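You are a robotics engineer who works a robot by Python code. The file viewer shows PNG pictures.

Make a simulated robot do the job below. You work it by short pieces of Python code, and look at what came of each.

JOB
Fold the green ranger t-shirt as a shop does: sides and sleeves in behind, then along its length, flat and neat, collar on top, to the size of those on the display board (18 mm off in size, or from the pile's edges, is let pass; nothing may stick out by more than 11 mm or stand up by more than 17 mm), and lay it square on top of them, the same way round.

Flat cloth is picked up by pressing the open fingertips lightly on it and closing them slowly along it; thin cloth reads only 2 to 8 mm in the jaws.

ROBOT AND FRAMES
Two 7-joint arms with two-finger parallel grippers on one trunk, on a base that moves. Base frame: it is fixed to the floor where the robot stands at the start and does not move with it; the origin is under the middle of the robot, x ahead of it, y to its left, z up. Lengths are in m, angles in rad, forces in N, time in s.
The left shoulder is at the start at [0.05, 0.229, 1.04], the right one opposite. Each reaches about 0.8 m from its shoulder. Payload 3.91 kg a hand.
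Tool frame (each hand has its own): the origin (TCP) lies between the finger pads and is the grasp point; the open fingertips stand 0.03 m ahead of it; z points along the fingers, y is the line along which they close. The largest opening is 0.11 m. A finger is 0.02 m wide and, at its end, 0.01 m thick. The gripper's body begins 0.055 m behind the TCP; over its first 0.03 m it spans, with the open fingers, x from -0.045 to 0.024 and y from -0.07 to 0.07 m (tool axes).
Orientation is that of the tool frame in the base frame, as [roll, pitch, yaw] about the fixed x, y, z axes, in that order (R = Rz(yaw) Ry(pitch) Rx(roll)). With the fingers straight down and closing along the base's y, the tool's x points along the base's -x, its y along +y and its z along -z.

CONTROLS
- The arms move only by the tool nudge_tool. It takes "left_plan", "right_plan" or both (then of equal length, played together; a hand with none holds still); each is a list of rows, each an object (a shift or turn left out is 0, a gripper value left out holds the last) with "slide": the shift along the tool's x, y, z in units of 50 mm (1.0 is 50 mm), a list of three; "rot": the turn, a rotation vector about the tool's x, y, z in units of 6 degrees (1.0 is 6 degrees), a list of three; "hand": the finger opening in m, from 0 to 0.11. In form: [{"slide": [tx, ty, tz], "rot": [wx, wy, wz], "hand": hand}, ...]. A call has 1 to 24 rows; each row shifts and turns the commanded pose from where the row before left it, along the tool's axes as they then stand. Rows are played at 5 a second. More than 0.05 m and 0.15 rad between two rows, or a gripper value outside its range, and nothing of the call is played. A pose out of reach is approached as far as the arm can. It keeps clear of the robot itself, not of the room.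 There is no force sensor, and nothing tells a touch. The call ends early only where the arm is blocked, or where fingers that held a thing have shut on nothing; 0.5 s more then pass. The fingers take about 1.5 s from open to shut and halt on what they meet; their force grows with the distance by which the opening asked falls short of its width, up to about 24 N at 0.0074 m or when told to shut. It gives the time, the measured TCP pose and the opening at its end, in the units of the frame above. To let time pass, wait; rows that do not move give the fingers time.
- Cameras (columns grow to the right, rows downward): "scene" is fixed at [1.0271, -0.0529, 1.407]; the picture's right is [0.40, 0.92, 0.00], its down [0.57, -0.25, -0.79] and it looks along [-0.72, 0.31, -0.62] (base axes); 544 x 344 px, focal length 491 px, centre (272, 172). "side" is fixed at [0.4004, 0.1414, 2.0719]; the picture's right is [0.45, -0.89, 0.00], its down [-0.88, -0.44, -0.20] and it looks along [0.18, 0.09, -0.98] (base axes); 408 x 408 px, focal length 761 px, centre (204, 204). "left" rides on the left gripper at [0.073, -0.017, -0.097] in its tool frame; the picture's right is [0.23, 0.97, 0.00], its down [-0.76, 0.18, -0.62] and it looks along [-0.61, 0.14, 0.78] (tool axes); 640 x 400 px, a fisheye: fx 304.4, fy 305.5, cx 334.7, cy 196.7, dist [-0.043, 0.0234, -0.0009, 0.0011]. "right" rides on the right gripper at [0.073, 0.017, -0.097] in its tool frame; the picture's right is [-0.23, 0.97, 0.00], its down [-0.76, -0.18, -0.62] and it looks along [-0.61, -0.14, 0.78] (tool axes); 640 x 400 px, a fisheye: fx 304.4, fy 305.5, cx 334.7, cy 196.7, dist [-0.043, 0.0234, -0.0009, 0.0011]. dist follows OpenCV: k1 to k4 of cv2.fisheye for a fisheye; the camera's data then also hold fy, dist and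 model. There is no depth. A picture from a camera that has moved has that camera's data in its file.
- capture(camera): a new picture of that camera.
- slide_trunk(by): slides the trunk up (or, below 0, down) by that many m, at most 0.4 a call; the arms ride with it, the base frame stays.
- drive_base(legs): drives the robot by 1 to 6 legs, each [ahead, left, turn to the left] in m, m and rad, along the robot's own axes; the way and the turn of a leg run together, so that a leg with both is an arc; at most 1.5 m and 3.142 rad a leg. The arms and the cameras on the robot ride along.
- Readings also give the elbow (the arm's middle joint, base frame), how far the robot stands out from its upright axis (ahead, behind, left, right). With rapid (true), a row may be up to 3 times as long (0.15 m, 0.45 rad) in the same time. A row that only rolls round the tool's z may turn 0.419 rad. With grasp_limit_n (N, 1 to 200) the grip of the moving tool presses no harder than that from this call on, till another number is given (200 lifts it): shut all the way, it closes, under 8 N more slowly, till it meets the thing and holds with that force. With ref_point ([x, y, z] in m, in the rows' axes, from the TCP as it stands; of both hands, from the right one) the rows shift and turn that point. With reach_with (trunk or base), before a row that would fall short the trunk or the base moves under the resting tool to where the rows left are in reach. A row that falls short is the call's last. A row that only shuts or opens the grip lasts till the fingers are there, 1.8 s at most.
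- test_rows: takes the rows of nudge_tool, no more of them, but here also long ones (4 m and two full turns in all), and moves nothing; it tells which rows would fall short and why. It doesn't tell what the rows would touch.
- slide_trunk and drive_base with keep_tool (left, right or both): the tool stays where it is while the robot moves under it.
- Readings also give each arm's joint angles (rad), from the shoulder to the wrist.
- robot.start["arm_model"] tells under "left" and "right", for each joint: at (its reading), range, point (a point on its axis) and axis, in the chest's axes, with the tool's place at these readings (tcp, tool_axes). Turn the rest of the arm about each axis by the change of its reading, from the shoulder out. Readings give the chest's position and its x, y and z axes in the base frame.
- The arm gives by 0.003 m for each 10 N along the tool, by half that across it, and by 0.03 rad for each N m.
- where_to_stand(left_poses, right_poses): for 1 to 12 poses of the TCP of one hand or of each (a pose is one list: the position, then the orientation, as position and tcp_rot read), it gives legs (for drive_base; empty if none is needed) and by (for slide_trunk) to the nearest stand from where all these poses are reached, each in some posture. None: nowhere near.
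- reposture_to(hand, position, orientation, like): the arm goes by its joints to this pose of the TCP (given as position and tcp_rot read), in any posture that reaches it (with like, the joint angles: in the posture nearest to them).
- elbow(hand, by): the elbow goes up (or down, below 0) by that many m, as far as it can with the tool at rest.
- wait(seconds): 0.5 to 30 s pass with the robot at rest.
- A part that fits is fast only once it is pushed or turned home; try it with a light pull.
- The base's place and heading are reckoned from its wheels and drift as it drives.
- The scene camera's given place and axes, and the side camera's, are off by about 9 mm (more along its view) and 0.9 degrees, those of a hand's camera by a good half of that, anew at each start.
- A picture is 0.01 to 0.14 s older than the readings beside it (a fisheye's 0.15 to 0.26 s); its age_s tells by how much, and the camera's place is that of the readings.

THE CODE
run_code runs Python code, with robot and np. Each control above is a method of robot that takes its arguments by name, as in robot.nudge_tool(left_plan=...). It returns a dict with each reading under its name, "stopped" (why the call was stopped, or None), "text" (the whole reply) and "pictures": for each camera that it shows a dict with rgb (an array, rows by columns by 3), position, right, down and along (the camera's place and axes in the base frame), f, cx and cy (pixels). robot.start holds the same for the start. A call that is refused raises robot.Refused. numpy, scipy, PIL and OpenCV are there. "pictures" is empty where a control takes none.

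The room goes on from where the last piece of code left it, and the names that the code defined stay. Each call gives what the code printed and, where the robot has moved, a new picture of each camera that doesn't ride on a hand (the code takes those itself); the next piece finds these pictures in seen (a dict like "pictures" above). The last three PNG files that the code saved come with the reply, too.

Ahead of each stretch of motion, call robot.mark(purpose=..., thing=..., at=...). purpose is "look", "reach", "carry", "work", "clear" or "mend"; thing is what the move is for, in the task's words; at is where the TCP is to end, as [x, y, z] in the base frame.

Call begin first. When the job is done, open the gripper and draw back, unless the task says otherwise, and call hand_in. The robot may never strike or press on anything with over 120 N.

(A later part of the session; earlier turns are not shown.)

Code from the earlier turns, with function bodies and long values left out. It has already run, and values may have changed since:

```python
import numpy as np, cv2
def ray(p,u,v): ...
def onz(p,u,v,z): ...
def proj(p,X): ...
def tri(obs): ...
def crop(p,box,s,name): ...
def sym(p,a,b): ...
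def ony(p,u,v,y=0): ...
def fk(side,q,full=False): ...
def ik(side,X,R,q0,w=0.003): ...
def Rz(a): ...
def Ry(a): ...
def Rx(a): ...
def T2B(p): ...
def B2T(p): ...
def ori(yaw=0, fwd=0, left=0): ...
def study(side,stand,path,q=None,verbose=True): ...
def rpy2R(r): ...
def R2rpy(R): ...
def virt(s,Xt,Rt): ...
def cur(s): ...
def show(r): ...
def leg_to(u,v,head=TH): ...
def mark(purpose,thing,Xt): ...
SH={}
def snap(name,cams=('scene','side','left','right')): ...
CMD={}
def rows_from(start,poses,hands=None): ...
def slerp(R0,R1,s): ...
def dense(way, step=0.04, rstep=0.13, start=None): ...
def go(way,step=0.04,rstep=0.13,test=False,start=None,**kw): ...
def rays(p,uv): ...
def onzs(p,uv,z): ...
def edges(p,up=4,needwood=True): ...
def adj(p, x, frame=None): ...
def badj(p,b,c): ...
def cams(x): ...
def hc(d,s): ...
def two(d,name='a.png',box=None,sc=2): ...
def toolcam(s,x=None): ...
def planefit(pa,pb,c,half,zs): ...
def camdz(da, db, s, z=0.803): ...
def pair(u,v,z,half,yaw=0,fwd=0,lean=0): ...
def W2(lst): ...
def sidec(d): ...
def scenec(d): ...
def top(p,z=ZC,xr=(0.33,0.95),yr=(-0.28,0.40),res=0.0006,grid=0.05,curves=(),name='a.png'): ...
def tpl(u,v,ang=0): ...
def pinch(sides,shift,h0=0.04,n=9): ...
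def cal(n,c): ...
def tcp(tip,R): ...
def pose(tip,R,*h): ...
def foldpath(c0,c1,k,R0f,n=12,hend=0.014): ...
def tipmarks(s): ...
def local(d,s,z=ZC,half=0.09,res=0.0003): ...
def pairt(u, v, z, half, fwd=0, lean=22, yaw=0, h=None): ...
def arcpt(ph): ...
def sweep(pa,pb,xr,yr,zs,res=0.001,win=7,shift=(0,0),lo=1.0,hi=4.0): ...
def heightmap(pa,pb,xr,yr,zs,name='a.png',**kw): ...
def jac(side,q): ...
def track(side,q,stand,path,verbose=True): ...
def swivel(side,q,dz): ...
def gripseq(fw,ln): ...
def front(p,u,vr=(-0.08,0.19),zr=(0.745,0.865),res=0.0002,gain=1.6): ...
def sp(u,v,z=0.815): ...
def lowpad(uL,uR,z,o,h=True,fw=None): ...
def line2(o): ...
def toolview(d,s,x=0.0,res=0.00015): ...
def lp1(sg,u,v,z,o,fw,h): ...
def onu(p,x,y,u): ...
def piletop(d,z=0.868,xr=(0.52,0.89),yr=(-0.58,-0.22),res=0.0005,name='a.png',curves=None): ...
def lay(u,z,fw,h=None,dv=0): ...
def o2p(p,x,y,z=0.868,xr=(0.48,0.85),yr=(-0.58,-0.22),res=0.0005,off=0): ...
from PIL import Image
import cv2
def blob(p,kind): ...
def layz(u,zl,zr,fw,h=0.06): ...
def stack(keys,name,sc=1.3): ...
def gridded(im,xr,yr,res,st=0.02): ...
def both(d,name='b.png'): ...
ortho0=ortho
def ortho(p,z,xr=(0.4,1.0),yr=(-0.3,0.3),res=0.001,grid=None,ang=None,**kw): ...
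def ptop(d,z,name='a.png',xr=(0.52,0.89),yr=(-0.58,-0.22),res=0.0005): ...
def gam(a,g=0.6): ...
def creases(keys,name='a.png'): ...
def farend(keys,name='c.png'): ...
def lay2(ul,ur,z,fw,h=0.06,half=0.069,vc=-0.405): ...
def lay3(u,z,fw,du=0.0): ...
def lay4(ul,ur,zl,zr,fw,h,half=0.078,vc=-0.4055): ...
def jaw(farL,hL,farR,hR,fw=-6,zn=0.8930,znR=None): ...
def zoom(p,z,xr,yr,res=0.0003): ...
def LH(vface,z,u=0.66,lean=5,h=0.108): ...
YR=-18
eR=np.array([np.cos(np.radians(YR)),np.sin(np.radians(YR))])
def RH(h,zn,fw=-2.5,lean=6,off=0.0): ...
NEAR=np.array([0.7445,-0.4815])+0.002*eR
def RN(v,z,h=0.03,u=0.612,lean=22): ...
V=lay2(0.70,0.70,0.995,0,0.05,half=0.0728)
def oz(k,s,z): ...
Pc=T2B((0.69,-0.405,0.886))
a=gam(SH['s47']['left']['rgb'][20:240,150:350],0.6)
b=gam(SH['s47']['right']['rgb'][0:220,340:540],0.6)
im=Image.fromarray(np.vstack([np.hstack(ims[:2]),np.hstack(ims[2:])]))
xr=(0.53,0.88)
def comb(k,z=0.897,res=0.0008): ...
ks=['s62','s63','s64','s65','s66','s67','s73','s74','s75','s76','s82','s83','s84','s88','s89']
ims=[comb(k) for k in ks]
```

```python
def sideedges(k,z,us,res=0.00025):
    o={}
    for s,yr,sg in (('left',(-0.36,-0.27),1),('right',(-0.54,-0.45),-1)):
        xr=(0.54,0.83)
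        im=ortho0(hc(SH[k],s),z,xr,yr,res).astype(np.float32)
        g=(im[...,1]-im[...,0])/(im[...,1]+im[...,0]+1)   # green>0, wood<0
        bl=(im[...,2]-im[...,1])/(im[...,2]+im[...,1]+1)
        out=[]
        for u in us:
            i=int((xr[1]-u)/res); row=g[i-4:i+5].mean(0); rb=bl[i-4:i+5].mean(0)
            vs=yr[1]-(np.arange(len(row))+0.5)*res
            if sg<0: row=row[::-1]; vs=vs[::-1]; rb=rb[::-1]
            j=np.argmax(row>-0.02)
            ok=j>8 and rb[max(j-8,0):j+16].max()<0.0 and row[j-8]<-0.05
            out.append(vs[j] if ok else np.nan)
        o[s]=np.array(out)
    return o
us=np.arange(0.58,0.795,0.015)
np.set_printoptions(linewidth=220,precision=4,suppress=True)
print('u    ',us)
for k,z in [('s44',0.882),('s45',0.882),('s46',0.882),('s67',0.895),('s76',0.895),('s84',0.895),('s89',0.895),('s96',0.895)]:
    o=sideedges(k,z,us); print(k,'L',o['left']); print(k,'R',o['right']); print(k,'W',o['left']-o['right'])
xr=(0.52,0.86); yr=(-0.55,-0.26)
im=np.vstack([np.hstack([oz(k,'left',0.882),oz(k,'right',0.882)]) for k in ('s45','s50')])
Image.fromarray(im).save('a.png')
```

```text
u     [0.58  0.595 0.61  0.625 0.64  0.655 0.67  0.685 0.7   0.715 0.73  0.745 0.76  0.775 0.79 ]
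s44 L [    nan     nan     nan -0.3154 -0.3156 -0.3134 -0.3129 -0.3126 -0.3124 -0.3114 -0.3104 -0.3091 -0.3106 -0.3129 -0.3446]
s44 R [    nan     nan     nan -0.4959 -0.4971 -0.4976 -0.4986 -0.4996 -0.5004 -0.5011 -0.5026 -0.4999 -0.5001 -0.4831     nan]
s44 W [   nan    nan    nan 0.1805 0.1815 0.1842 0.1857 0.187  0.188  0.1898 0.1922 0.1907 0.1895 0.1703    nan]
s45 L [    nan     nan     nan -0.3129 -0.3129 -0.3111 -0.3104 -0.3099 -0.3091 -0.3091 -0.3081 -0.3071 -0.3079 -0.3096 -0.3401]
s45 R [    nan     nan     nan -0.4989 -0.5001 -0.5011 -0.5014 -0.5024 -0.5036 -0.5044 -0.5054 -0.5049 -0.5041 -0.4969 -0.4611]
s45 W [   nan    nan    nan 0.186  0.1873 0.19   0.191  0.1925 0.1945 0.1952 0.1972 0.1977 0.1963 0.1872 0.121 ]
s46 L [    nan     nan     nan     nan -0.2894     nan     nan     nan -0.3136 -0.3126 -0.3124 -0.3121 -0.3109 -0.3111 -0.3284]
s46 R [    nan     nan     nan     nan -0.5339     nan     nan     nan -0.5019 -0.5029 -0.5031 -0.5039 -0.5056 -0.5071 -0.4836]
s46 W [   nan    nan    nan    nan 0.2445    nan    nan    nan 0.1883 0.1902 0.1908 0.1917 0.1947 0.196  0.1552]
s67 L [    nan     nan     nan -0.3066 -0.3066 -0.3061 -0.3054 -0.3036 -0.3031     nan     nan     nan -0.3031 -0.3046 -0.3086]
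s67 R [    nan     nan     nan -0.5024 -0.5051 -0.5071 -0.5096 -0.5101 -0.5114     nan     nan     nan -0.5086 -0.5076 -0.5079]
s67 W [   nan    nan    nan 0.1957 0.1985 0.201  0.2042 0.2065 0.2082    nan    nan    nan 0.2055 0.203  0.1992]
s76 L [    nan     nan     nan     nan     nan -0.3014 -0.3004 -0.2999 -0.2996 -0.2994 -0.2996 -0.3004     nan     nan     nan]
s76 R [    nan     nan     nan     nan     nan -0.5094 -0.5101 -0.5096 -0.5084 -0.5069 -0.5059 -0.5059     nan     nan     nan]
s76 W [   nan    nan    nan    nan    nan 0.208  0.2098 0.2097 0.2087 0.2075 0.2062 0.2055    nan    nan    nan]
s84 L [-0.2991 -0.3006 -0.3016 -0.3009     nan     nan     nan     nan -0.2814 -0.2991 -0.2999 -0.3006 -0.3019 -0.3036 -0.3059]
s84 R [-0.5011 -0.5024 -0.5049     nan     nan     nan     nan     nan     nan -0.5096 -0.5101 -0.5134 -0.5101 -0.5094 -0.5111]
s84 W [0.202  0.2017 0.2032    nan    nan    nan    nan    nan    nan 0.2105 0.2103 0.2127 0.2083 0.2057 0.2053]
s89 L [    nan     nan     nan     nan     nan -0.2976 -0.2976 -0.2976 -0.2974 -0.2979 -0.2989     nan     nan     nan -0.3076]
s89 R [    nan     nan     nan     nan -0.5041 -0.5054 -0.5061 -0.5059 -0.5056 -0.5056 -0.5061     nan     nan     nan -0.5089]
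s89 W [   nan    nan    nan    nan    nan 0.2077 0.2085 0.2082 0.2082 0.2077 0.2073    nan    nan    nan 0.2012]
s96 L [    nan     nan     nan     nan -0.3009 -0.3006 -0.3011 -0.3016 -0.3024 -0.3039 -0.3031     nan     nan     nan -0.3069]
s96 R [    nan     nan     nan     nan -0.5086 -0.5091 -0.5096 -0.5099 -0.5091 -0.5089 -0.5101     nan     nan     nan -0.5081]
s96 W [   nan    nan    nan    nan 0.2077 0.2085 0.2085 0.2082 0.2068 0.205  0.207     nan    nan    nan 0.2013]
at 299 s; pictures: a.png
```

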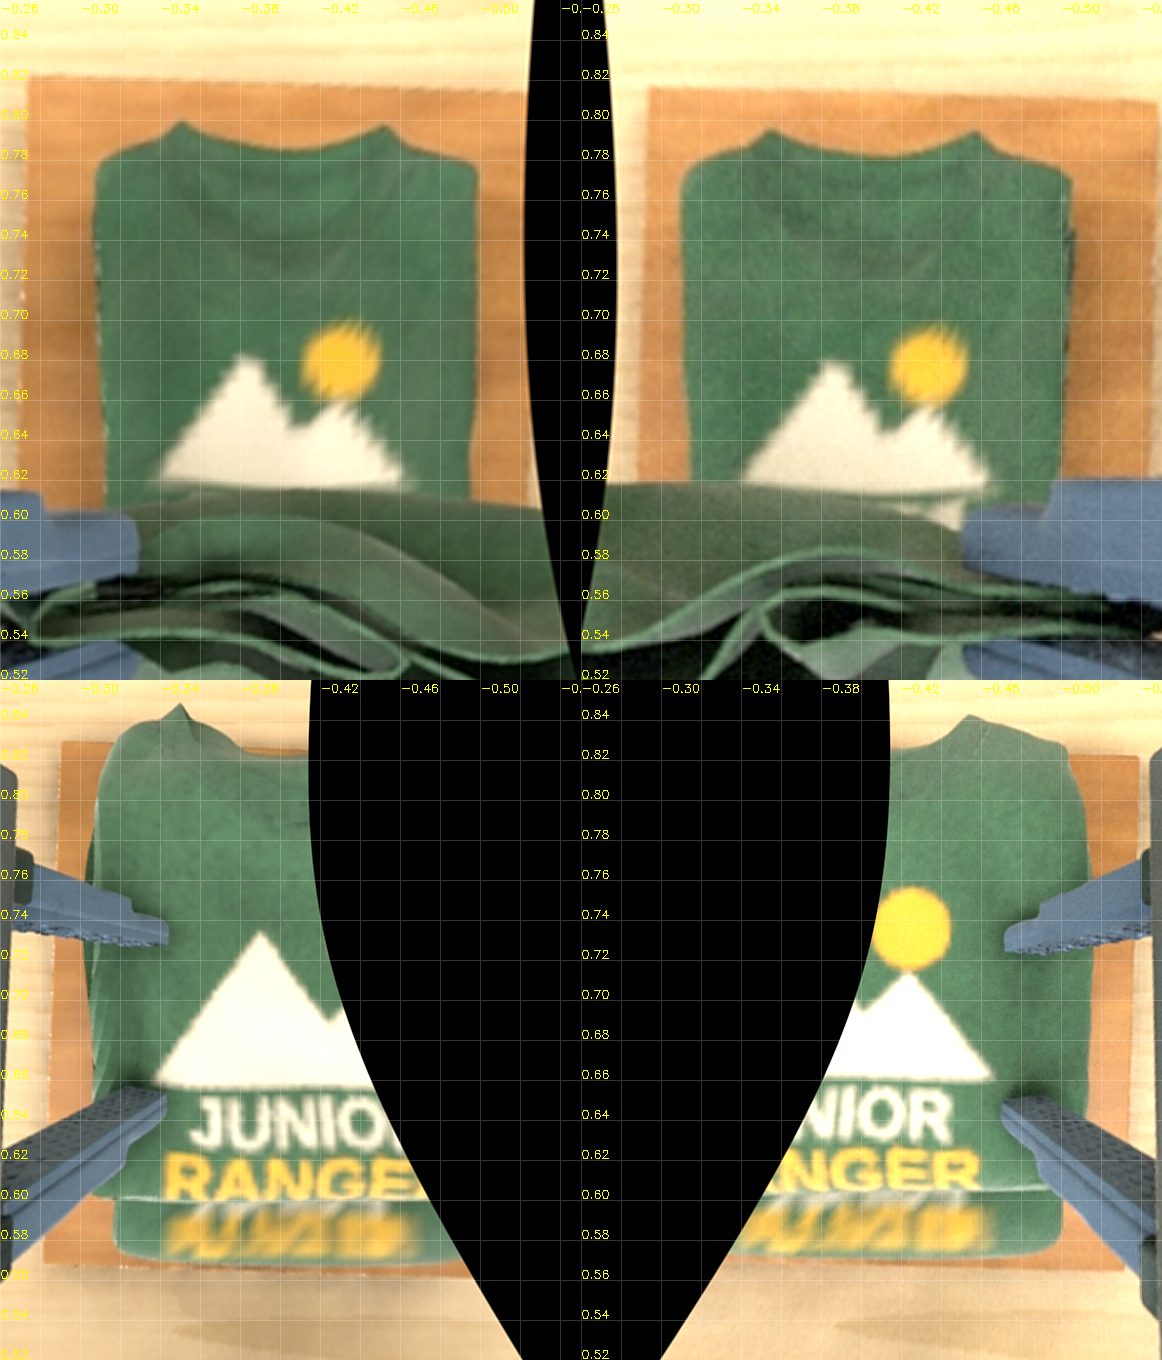

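```python
GEO={'left':(12,np.array([0.800,-0.3175]),0),'right':(-15,np.array([0.790,-0.502]),1)}
def CH(side,sf,sn,zn,fw=-8,lean=22):
    yaw,F,i=GEO[side]; e=np.array([np.cos(np.radians(yaw)),np.sin(np.radians(yaw))])
    c=F+e*((sf+sn)/2-F@e); h=sf-sn
    return pairt(c[0],c[1],zn-(h/2+0.005)*np.sin(np.radians(-fw)),0.0,fw,lean,yaw,h)[i]
def CC(dfL,dnL,dfR,dnR,zn,znR=None): return (CH('left',0.729+dfL,0.667+dnL,zn),CH('right',0.906+dfR,0.844+dnR,zn if znR is None else znR))
way=W2([CC(0,0,0,0,0.925),CC(0,0,0,0,0.8955),CC(-0.014,0.008,-0.0135,0.010,0.8955),CC(-0.011,0.011,-0.0105,0.013,0.903),CC(-0.011,0.011,-0.0105,0.013,0.93),V])
r=go(way,test=True)
for s in way: print(s,[np.round(w[0],4) for w in way[s]])
```

```text
10 rows; every row is in reach
left [array([ 0.7833, -0.3096,  0.9475]), array([ 0.7833, -0.3096,  0.918 ]), array([ 0.7804, -0.3102,  0.9196]), array([ 0.7833, -0.3096,  0.9271]), array([ 0.7833, -0.3096,  0.9541]), array([ 0.7011, -0.3186,  1.0217])]
right [array([ 0.7734, -0.5092,  0.9475]), array([ 0.7734, -0.5092,  0.918 ]), array([ 0.7717, -0.5087,  0.9197]), array([ 0.7746, -0.5095,  0.9272]), array([ 0.7746, -0.5095,  0.9542]), array([ 0.6989, -0.4914,  1.0217])]
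at 299 s; pictures: scene, side
```

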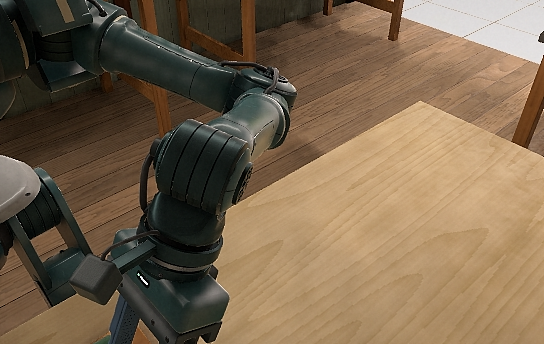

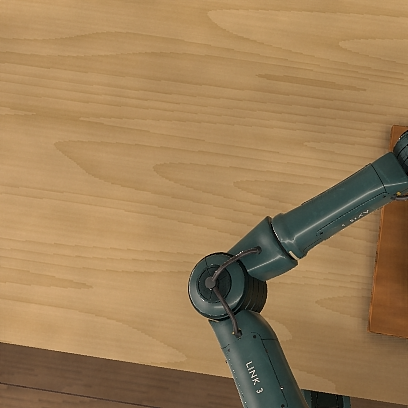

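```python
mark('mend','green ranger t-shirt: cover the hem corners with the shoulders',CC(-0.014,0.008,-0.0135,0.010,0.8955)[1][0])
go(W2([CC(0,0,0,0,0.935),CC(0,0,0,0,0.914)]),[0.03,0.012],start=dict(CMD))
d=snap('s97'); both(d)
xr=(0.73,0.84)
Image.fromarray(np.hstack([zoom(hc(d,'left'),0.892,xr,(-0.39,-0.28),0.0002),zoom(hc(d,'right'),0.892,xr,(-0.535,-0.425),0.0002)])).save('a.png')
```

```text
t 300.4 stopped None
  left [ 0.7831 -0.3099  0.9352] z-axis [-0.051 -0.395 -0.917] x-axis [ 0.244 -0.896  0.372] open 0.0623 q [1.23, 0.374, -1.103, 1.136, -1.653, 1.518, -0.665] elb [ 0.55 -0.07  1.07]
  right [ 0.7731 -0.5085  0.9361] z-axis [-0.035  0.398 -0.917] x-axis [0.288 0.882 0.372] open 0.0619 q [1.18, 0.466, -1.047, 1.244, -1.67, 1.538, -0.614] elb [ 0.53 -0.75  1.06]
  base T [ 0.2151 -0.3949] 18.105466326134014 chest z 1.1608 out [0.64, 0.3, 0.4, 0.43]
  err left [-0.3 -0.4 -1.3] mm [-0.0017  0.0026 -0.0009]
  err right [-0.4  0.7 -0.4] mm [0.003  0.006  0.0049]
at 300 s; pictures: scene, side, b.png, a.png
```

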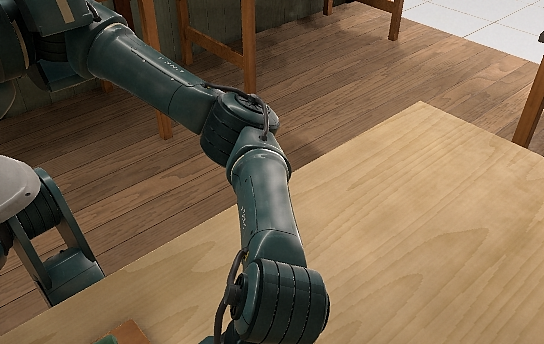

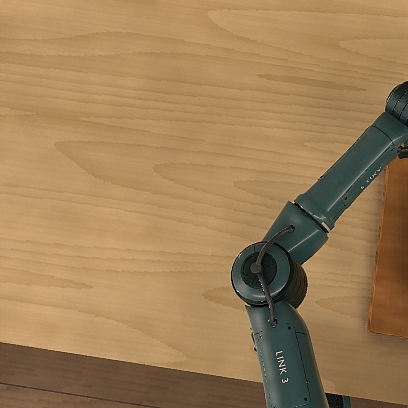

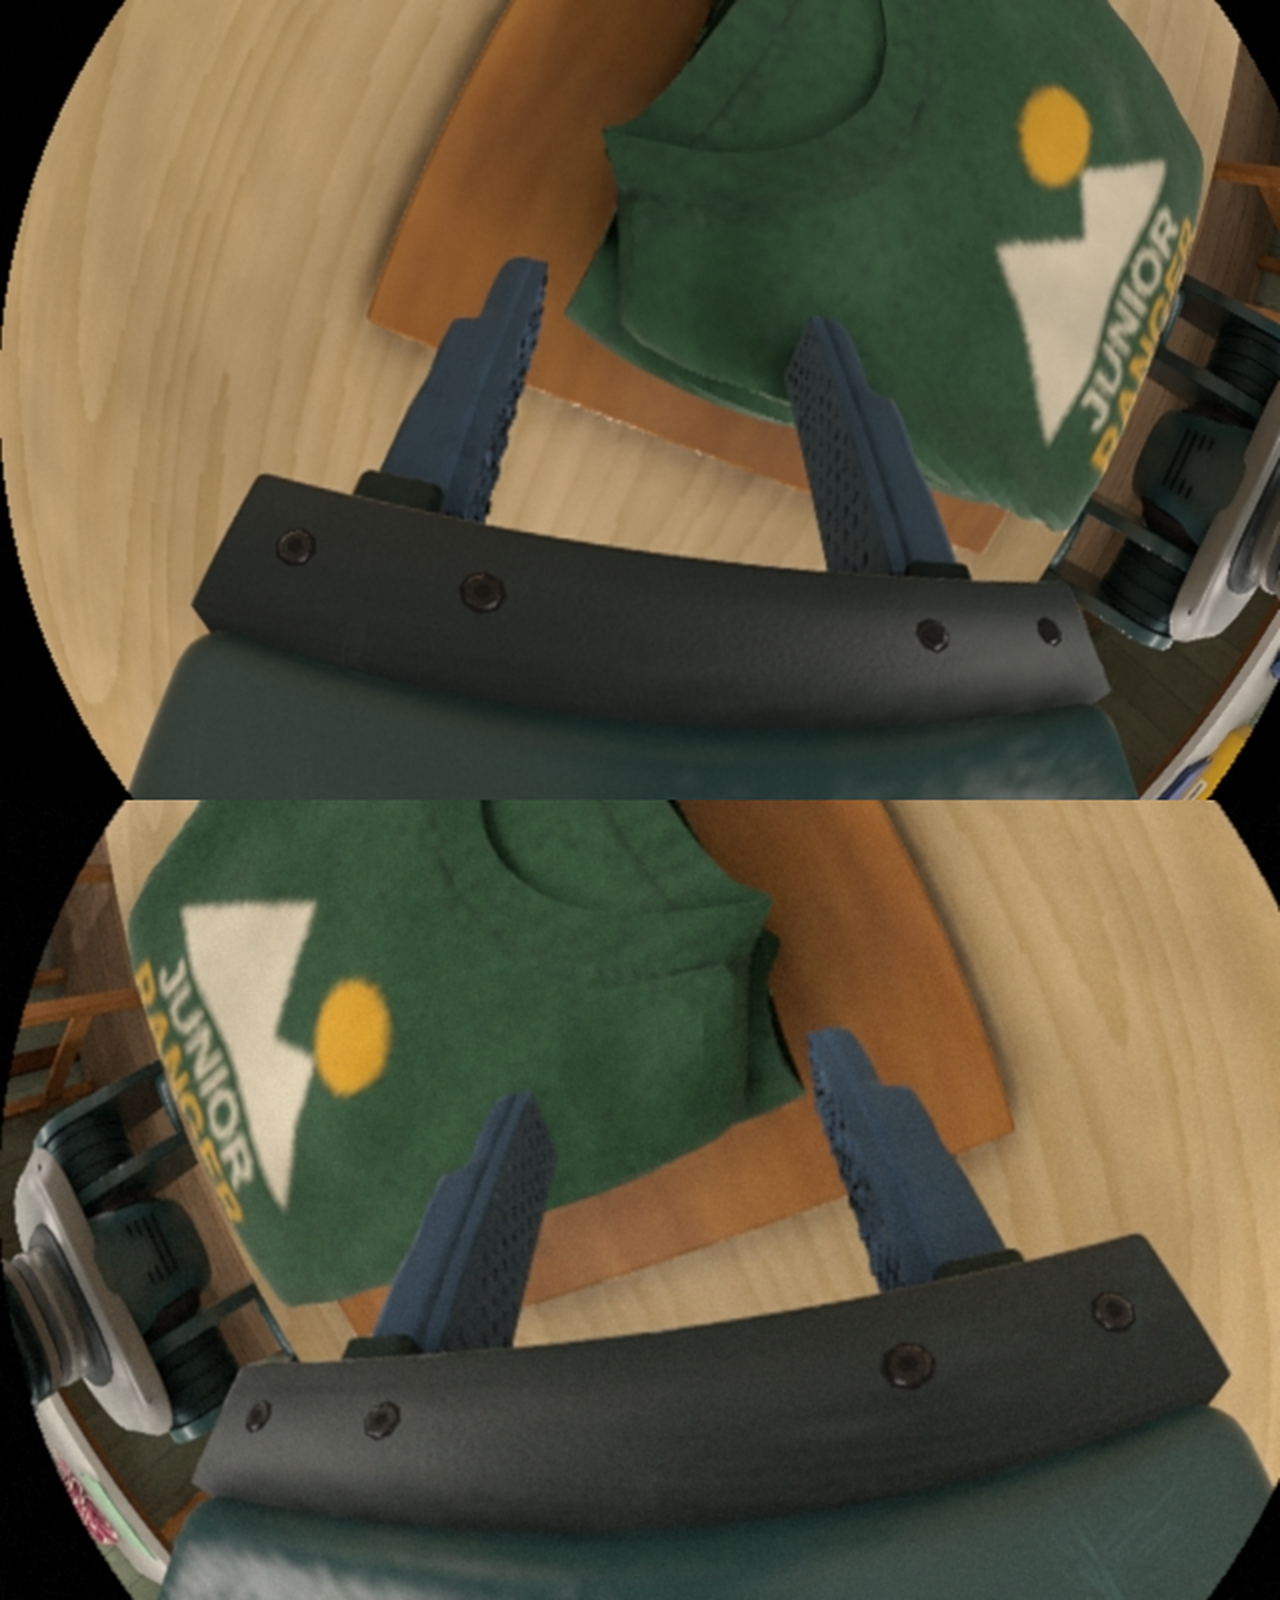

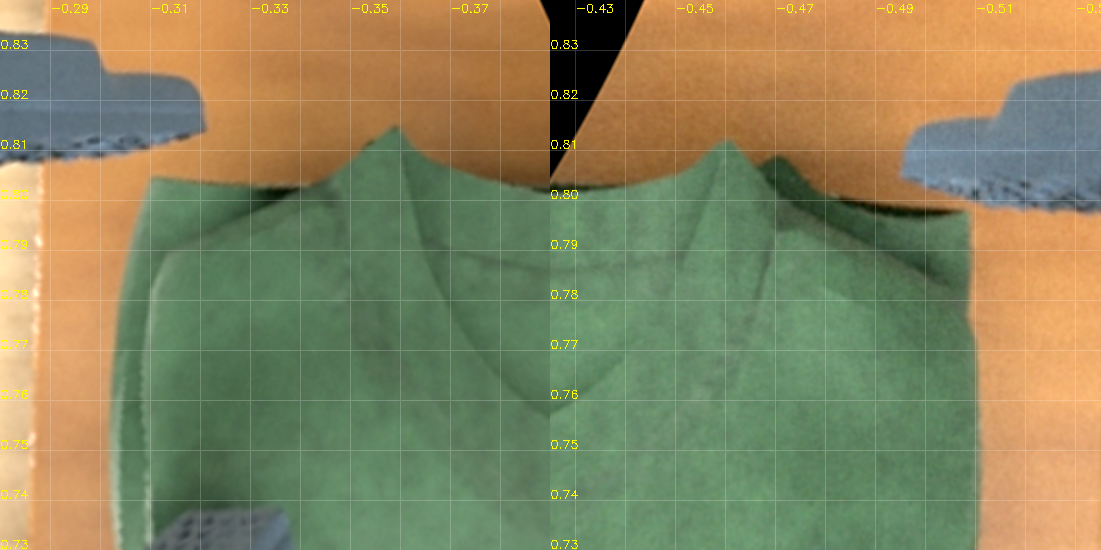

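```python
zn=0.8965
seq=[CC(0,0,0.002,0,zn+0.006),CC(0,0,0.002,0,zn)]
for f in (0.25,0.5,0.75,1.0):
    seq.append(CC(-0.014*f,0.004*f,0.002-0.013*f,0.005*f,zn))
go(W2(seq),[0.012,0.006,0.01,0.01,0.01,0.01],start=dict(CMD))
d=snap('s98'); both(d)
def fz(d,name='a.png'):
    xr=(0.73,0.84)
    Image.fromarray(np.hstack([zoom(hc(d,'left'),0.892,xr,(-0.39,-0.28),0.0002),zoom(hc(d,'right'),0.892,xr,(-0.535,-0.425),0.0002)])).save(name)
fz(d)
```

```text
t 301.8 stopped None
  left [ 0.7786 -0.3109  0.9192] z-axis [-0.053 -0.395 -0.917] x-axis [ 0.245 -0.895  0.372] open 0.0432 q [1.201, 0.38, -1.112, 1.152, -1.662, 1.492, -0.663] elb [ 0.54 -0.07  1.06]
  right [ 0.7705 -0.5077  0.9199] z-axis [-0.035  0.398 -0.917] x-axis [0.288 0.882 0.372] open 0.0454 q [1.154, 0.469, -1.056, 1.248, -1.681, 1.51, -0.621] elb [ 0.53 -0.75  1.06]
  base T [ 0.2151 -0.3949] 18.105466326134014 chest z 1.1607 out [0.63, 0.3, 0.4, 0.43]
  err left [ 0.2 -0.3 -1.1] mm [-0.0022  0.0044 -0.0006]
  err right [-0.   0.7 -0.2] mm [0.003  0.006  0.0049]
at 302 s; pictures: scene, side, b.png, a.png
```

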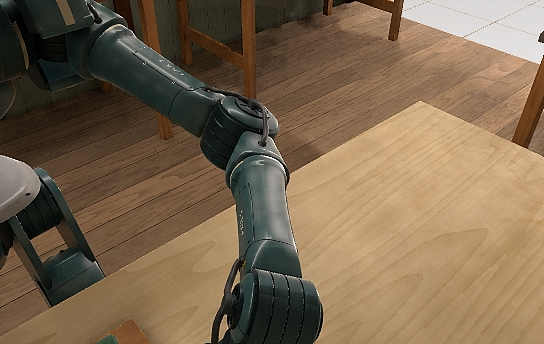

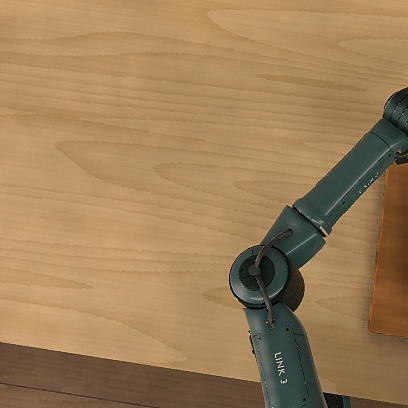

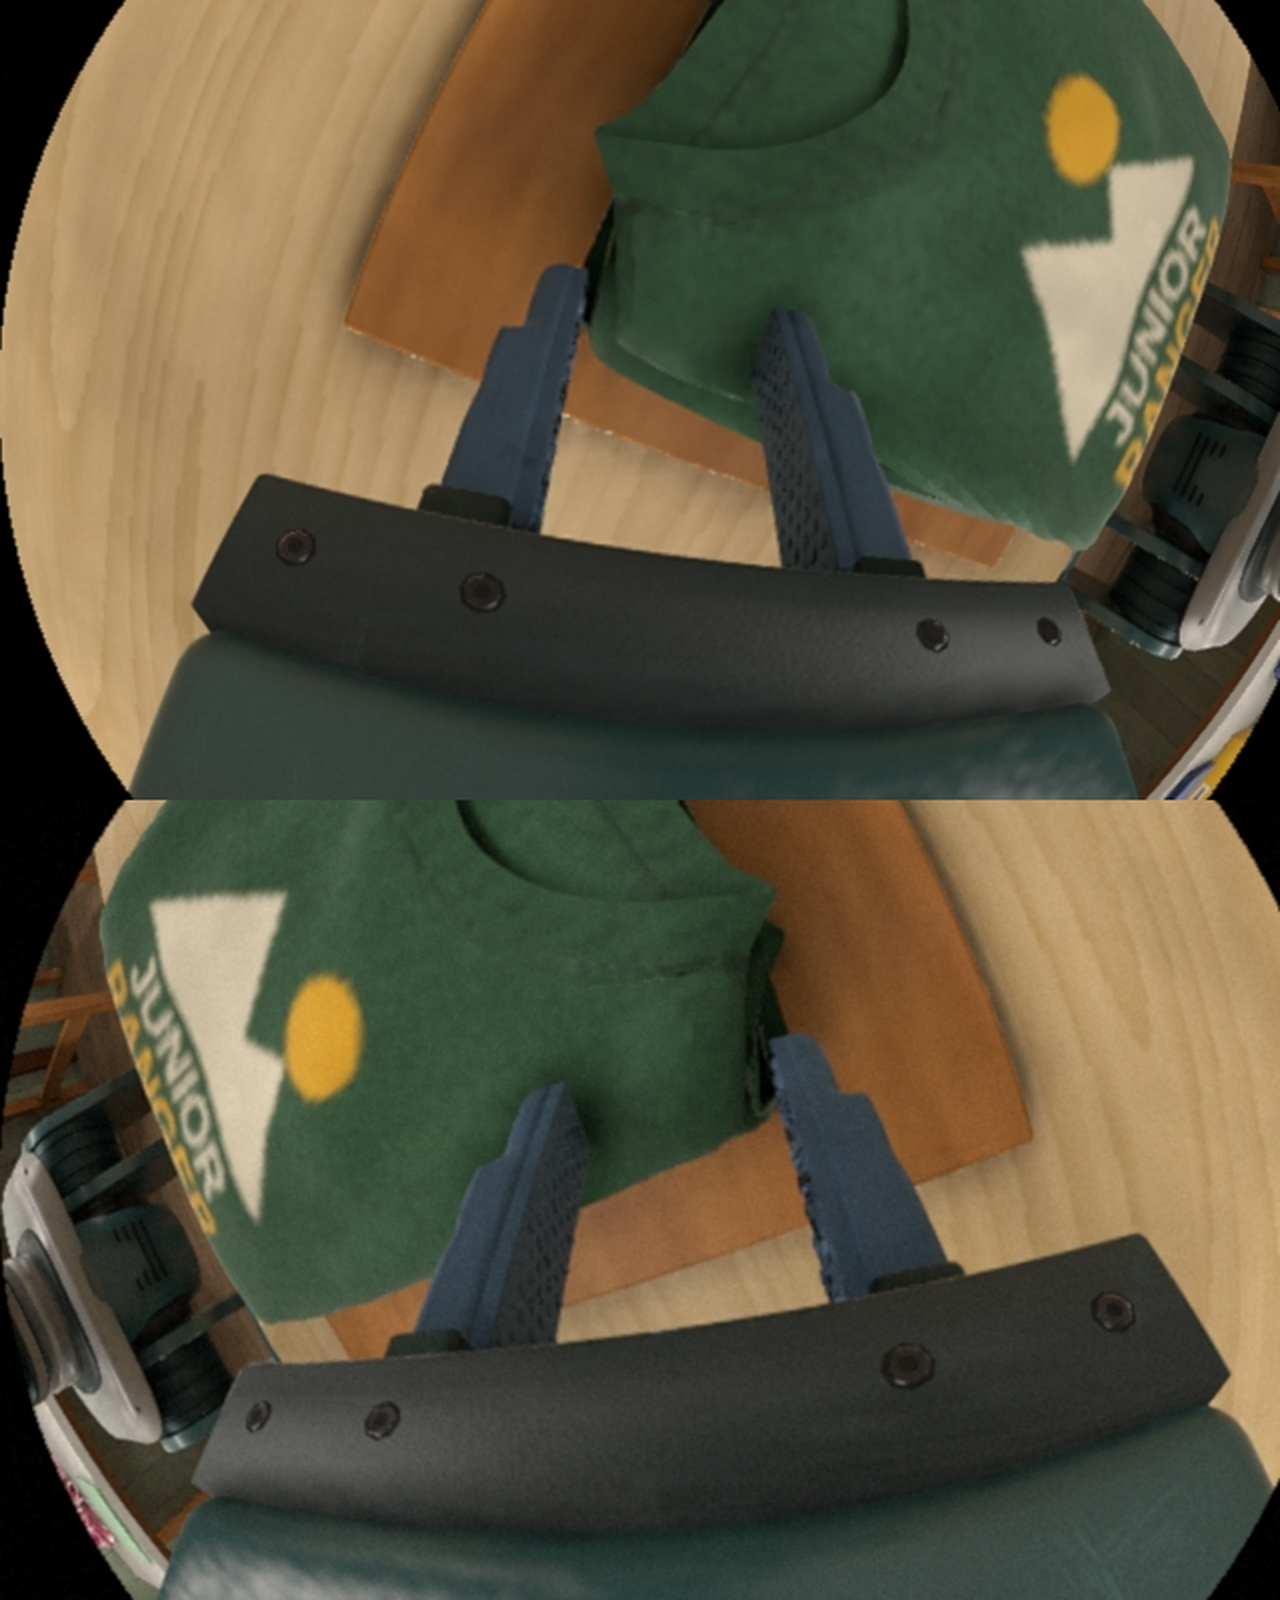

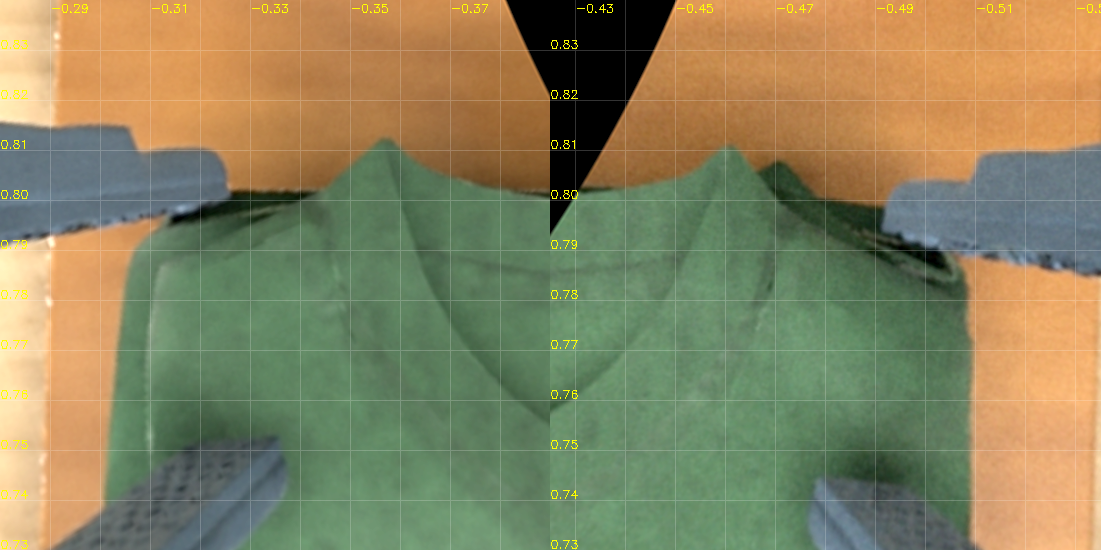

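```python
seq=[CC(-0.0145,0.007,-0.0115,0.0085,zn),CC(-0.015,0.010,-0.012,0.012,zn)]
go(W2(seq),0.01,start=dict(CMD))
d=snap('s99'); both(d); fz(d)
ims=[comb(k,0.90,0.0005) for k in ('s97','s98','s99')]
Image.fromarray(np.hstack(ims)).save('c.png')
```

```text
t 302.7 stopped None
  left [ 0.7805 -0.3115  0.9192] z-axis [-0.055 -0.396 -0.917] x-axis [ 0.245 -0.895  0.372] open 0.0353 q [1.206, 0.374, -1.112, 1.136, -1.662, 1.494, -0.67] elb [ 0.54 -0.07  1.06]
  right [ 0.7728 -0.5086  0.9203] z-axis [-0.035  0.398 -0.917] x-axis [0.288 0.882 0.372] open 0.0382 q [1.157, 0.464, -1.056, 1.234, -1.681, 1.511, -0.63] elb [ 0.53 -0.75  1.05]
  base T [ 0.2151 -0.3949] 18.105466326134014 chest z 1.1607 out [0.63, 0.3, 0.4, 0.43]
  err left [-0.5 -1.4 -1.6] mm [-0.0027  0.0062 -0.0014]
  err right [-0.6  0.6 -0.4] mm [0.003  0.006  0.0049]
at 303 s; pictures: scene, side, b.png, a.png, c.png
```

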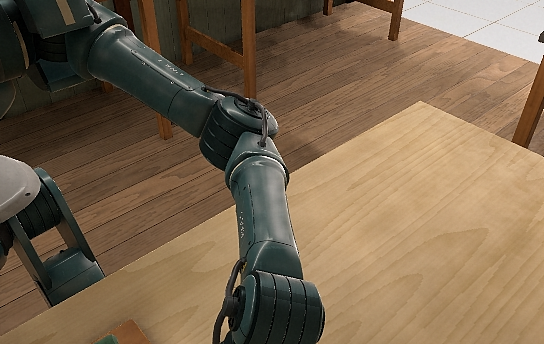

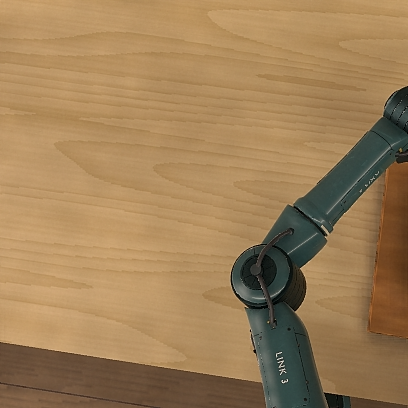

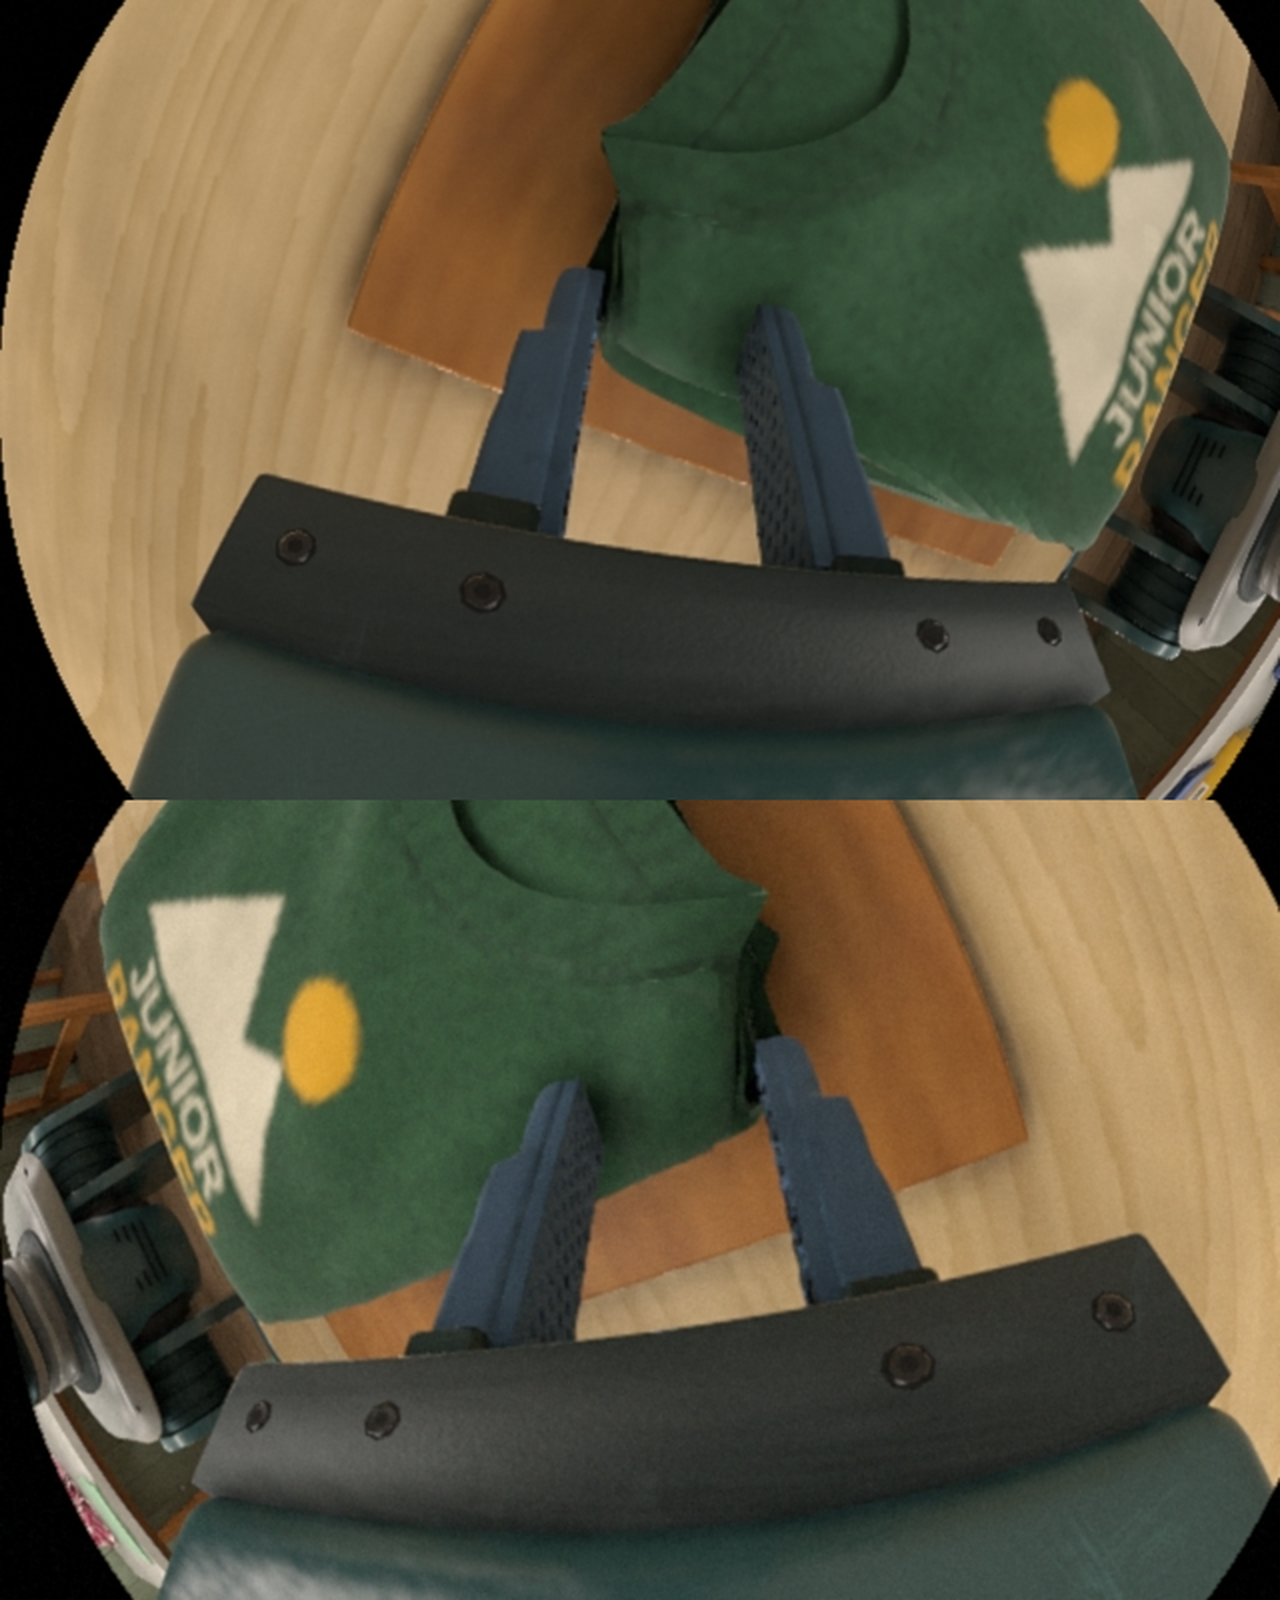

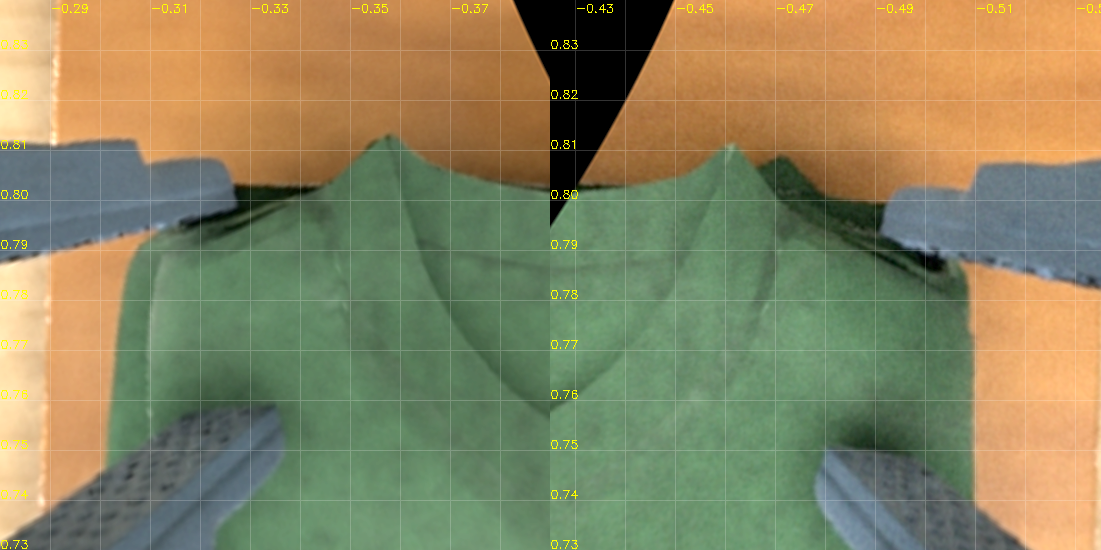

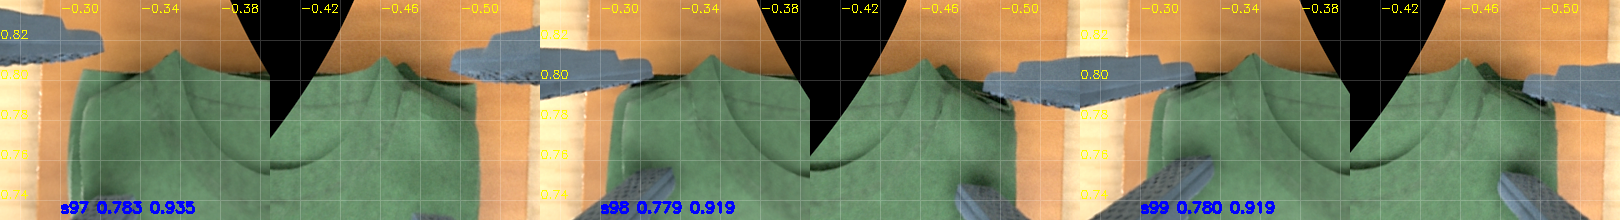

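```python
zn=0.8935; znR=0.8925
seq=[CC(-0.015,0.0105,-0.012,0.0125,zn,znR),CC(-0.0145,0.0145,-0.0115,0.0165,zn,znR),CC(-0.013,0.019,-0.010,0.021,zn,znR)]
go(W2(seq),0.01,start=dict(CMD))
d=snap('s100'); both(d); fz(d)
```

```text
t 304.3 stopped None
  left [ 0.7855 -0.3102  0.9176] z-axis [-0.05  -0.394 -0.918] x-axis [ 0.242 -0.896  0.372] open 0.0302 q [1.21, 0.363, -1.114, 1.105, -1.663, 1.489, -0.693] elb [ 0.54 -0.07  1.06]
  right [ 0.7785 -0.5104  0.9172] z-axis [-0.035  0.398 -0.917] x-axis [0.29  0.882 0.372] open 0.0292 q [1.162, 0.45, -1.058, 1.194, -1.681, 1.508, -0.656] elb [ 0.53 -0.74  1.06]
  base T [ 0.2151 -0.3949] 18.105466326134014 chest z 1.1608 out [0.64, 0.3, 0.4, 0.42]
  err left [-0.8 -1.3 -0.7] mm [-0.0012  0.0008 -0.0021]
  err right [-0.2  0.2  0. ] mm [0.0033 0.0069 0.0033]
at 304 s; pictures: scene, side, b.png, a.png
```

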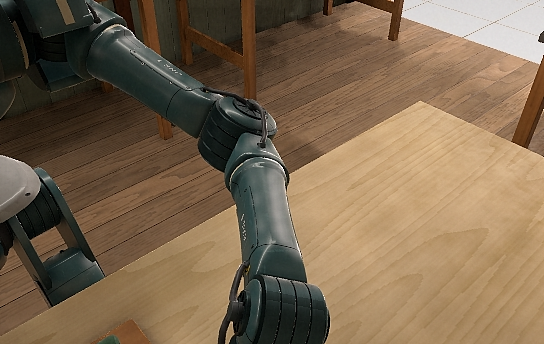

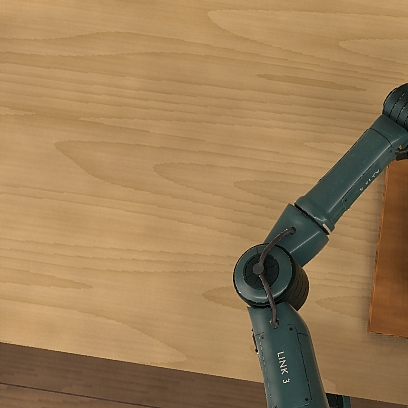

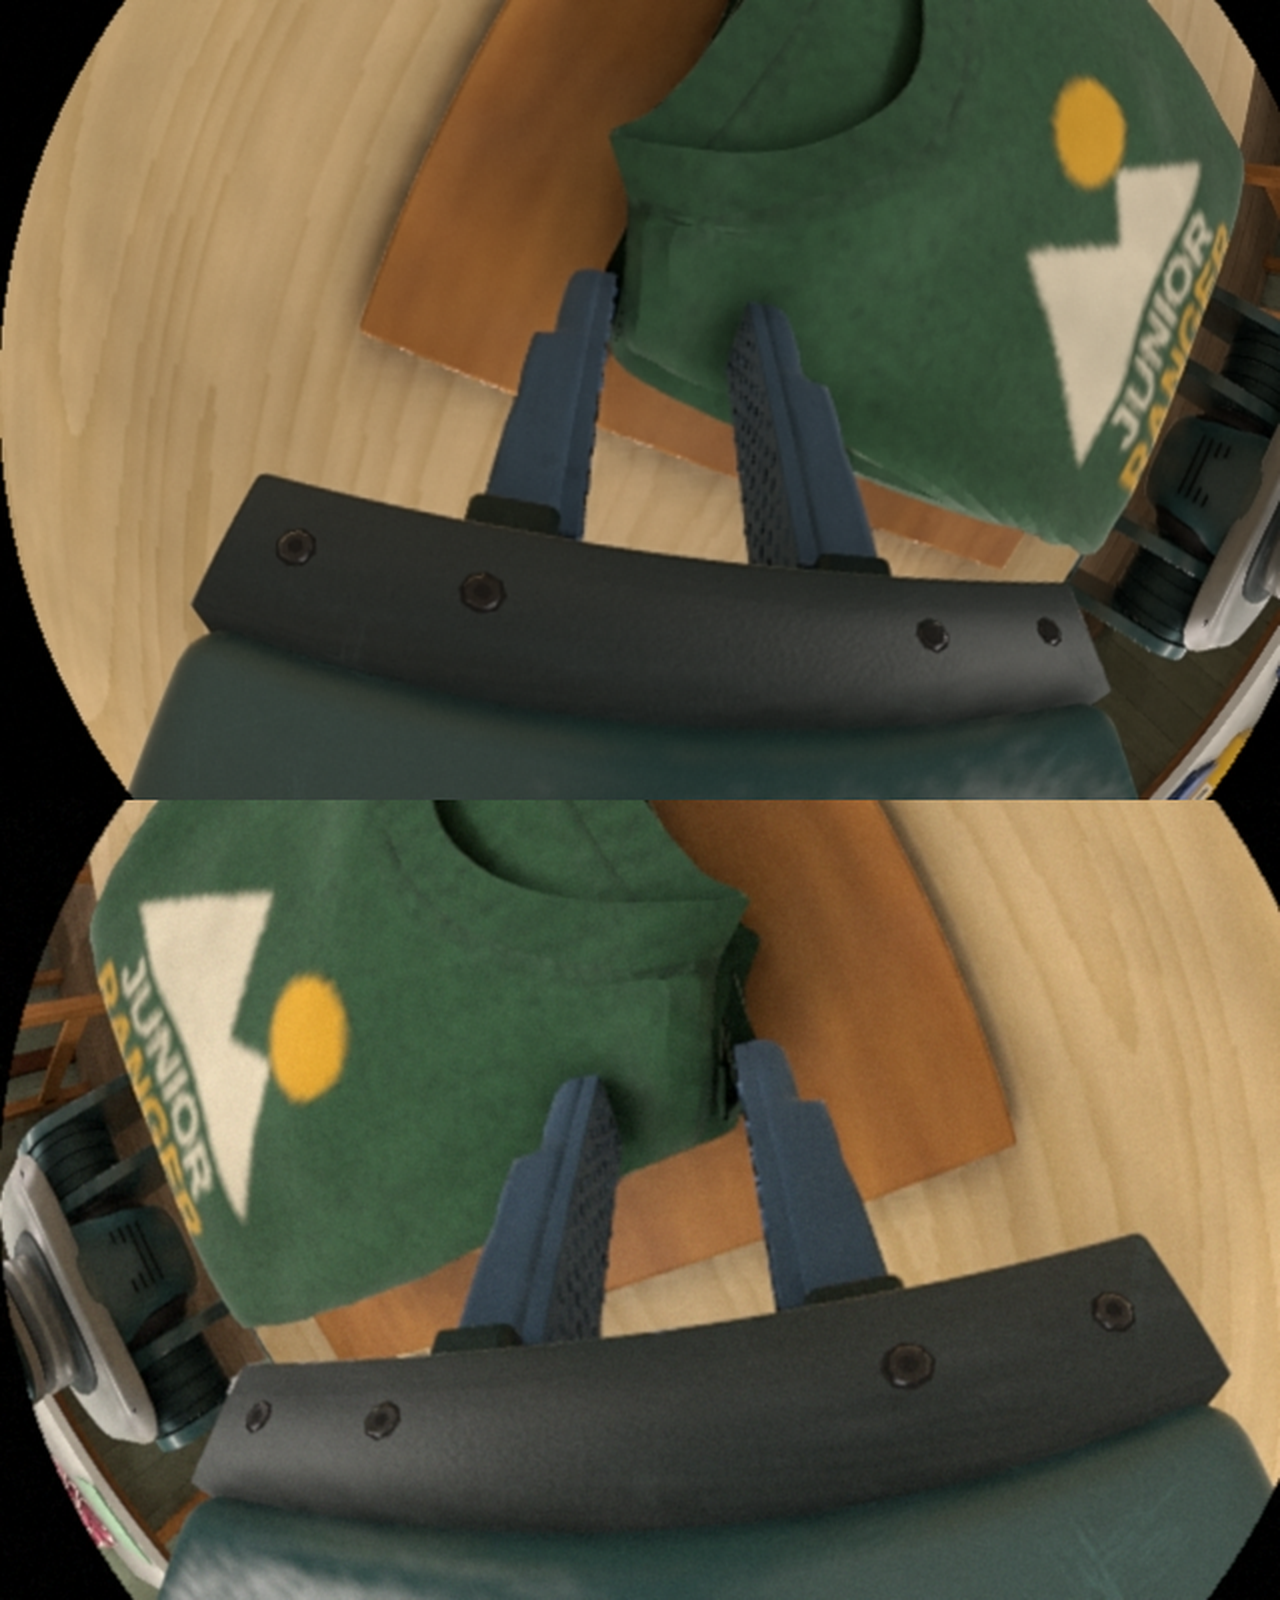

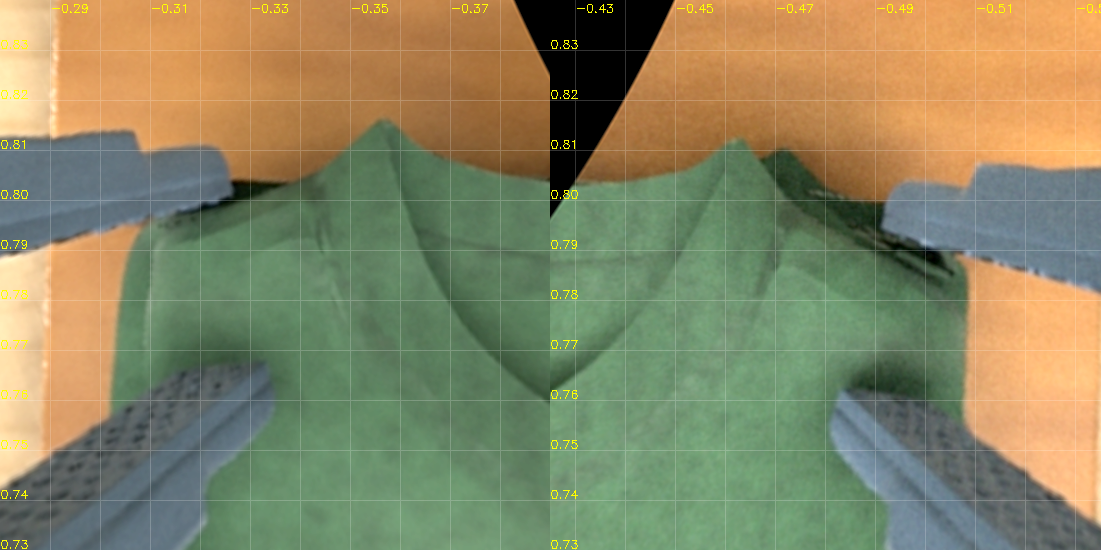

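```python
def suncentre(p):
    rgb=p['rgb'].astype(np.float32)
    m=((rgb[...,0]>130)&(rgb[...,2]<0.35*rgb[...,0])&(rgb[...,1]>0.62*rgb[...,0])).astype(np.uint8)
    n,lab,stt,cen=cv2.connectedComponentsWithStats(m)
    g=np.array(proj(p,T2B((0.682,-0.43,0.904)))).ravel()
    j=min([i for i in range(1,n) if stt[i,4]>200],key=lambda i:np.linalg.norm(cen[i]-g))
    ys,xs=np.nonzero(lab==j)
    return cen[j]
for k in ['s96','s97','s98','s99','s100']:
    out=[]
    for s in ('left','right'):
        p=hc(SH[k],s); xr=(0.64,0.72); yr=(-0.47,-0.39)
        im=ortho0(p,0.904,xr,yr,0.0002).astype(np.float32)
        m=(im[...,0]>110)&(im[...,2]<0.4*im[...,0])
        ys,xs=np.nonzero(m); out+= [xr[1]-ys.mean()*0.0002,yr[1]-xs.mean()*0.0002]
        xr=(0.60,0.64); yr=(-0.35,-0.32) if s=='left' else (-0.48,-0.45)
        im=ortho0(p,0.909,xr,yr,0.0002).astype(np.float32)
        m=(im[...,0]>110)&(im[...,2]>0.6*im[...,0]); m[int(0.028/0.0002):]=False
        ys,xs=np.nonzero(m); out+=[xr[1]-np.percentile(ys,95)*0.0002 if len(ys) else np.nan]
    print(k,np.round(out,4))
```

```text
s96 [ 0.6802 -0.4326  0.624   0.6836 -0.4322  0.6194]
s97 [ 0.6834 -0.4342  0.6272  0.6866 -0.4324  0.6218]
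s98 [ 0.6823 -0.4358  0.6244  0.6872 -0.4317  0.6222]
s99 [ 0.6835 -0.4354  0.6256  0.6878 -0.4322  0.6226]
s100 [ 0.6874 -0.4346  0.6287  0.6914 -0.4313  0.625 ]
at 304 s; pictures: none, as the robot has not moved
```

```python
seq=[CC(-0.011,0.021,-0.0075,0.0235,0.8935,0.8915),CC(-0.010,0.022,-0.005,0.026,0.8935,0.8915),CC(-0.008,0.024,-0.003,0.028,0.901,0.900)]
go(W2(seq),0.01,start=dict(CMD)) if False else None
seq+= [CC(-0.006,0.026,-0.001,0.030,0.912),CC(-0.006,0.026,-0.001,0.030,0.935)]
go(W2(seq),[0.01,0.01,0.01,0.012,0.025],start=dict(CMD))
d=snap('s101'); both(d); fz(d)
```

```text
t 306.2 stopped None
  left [ 0.793  -0.3083  0.9588] z-axis [-0.048 -0.392 -0.919] x-axis [ 0.243 -0.897  0.37 ] open 0.0295 q [1.283, 0.354, -1.098, 1.087, -1.634, 1.553, -0.677] elb [ 0.55 -0.07  1.08]
  right [ 0.7873 -0.5128  0.9595] z-axis [-0.035  0.398 -0.917] x-axis [0.288 0.882 0.372] open 0.032 q [1.241, 0.44, -1.04, 1.168, -1.649, 1.578, -0.646] elb [ 0.54 -0.74  1.08]
  base T [ 0.2151 -0.3949] 18.105466326134014 chest z 1.1607 out [0.65, 0.3, 0.39, 0.42]
  err left [-0.2 -0.8 -1. ] mm [ 0.0012 -0.0005 -0.0004]
  err right [-0.2  0.2 -0.2] mm [0.003  0.006  0.0049]
at 306 s; pictures: scene, side, b.png, a.png
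```

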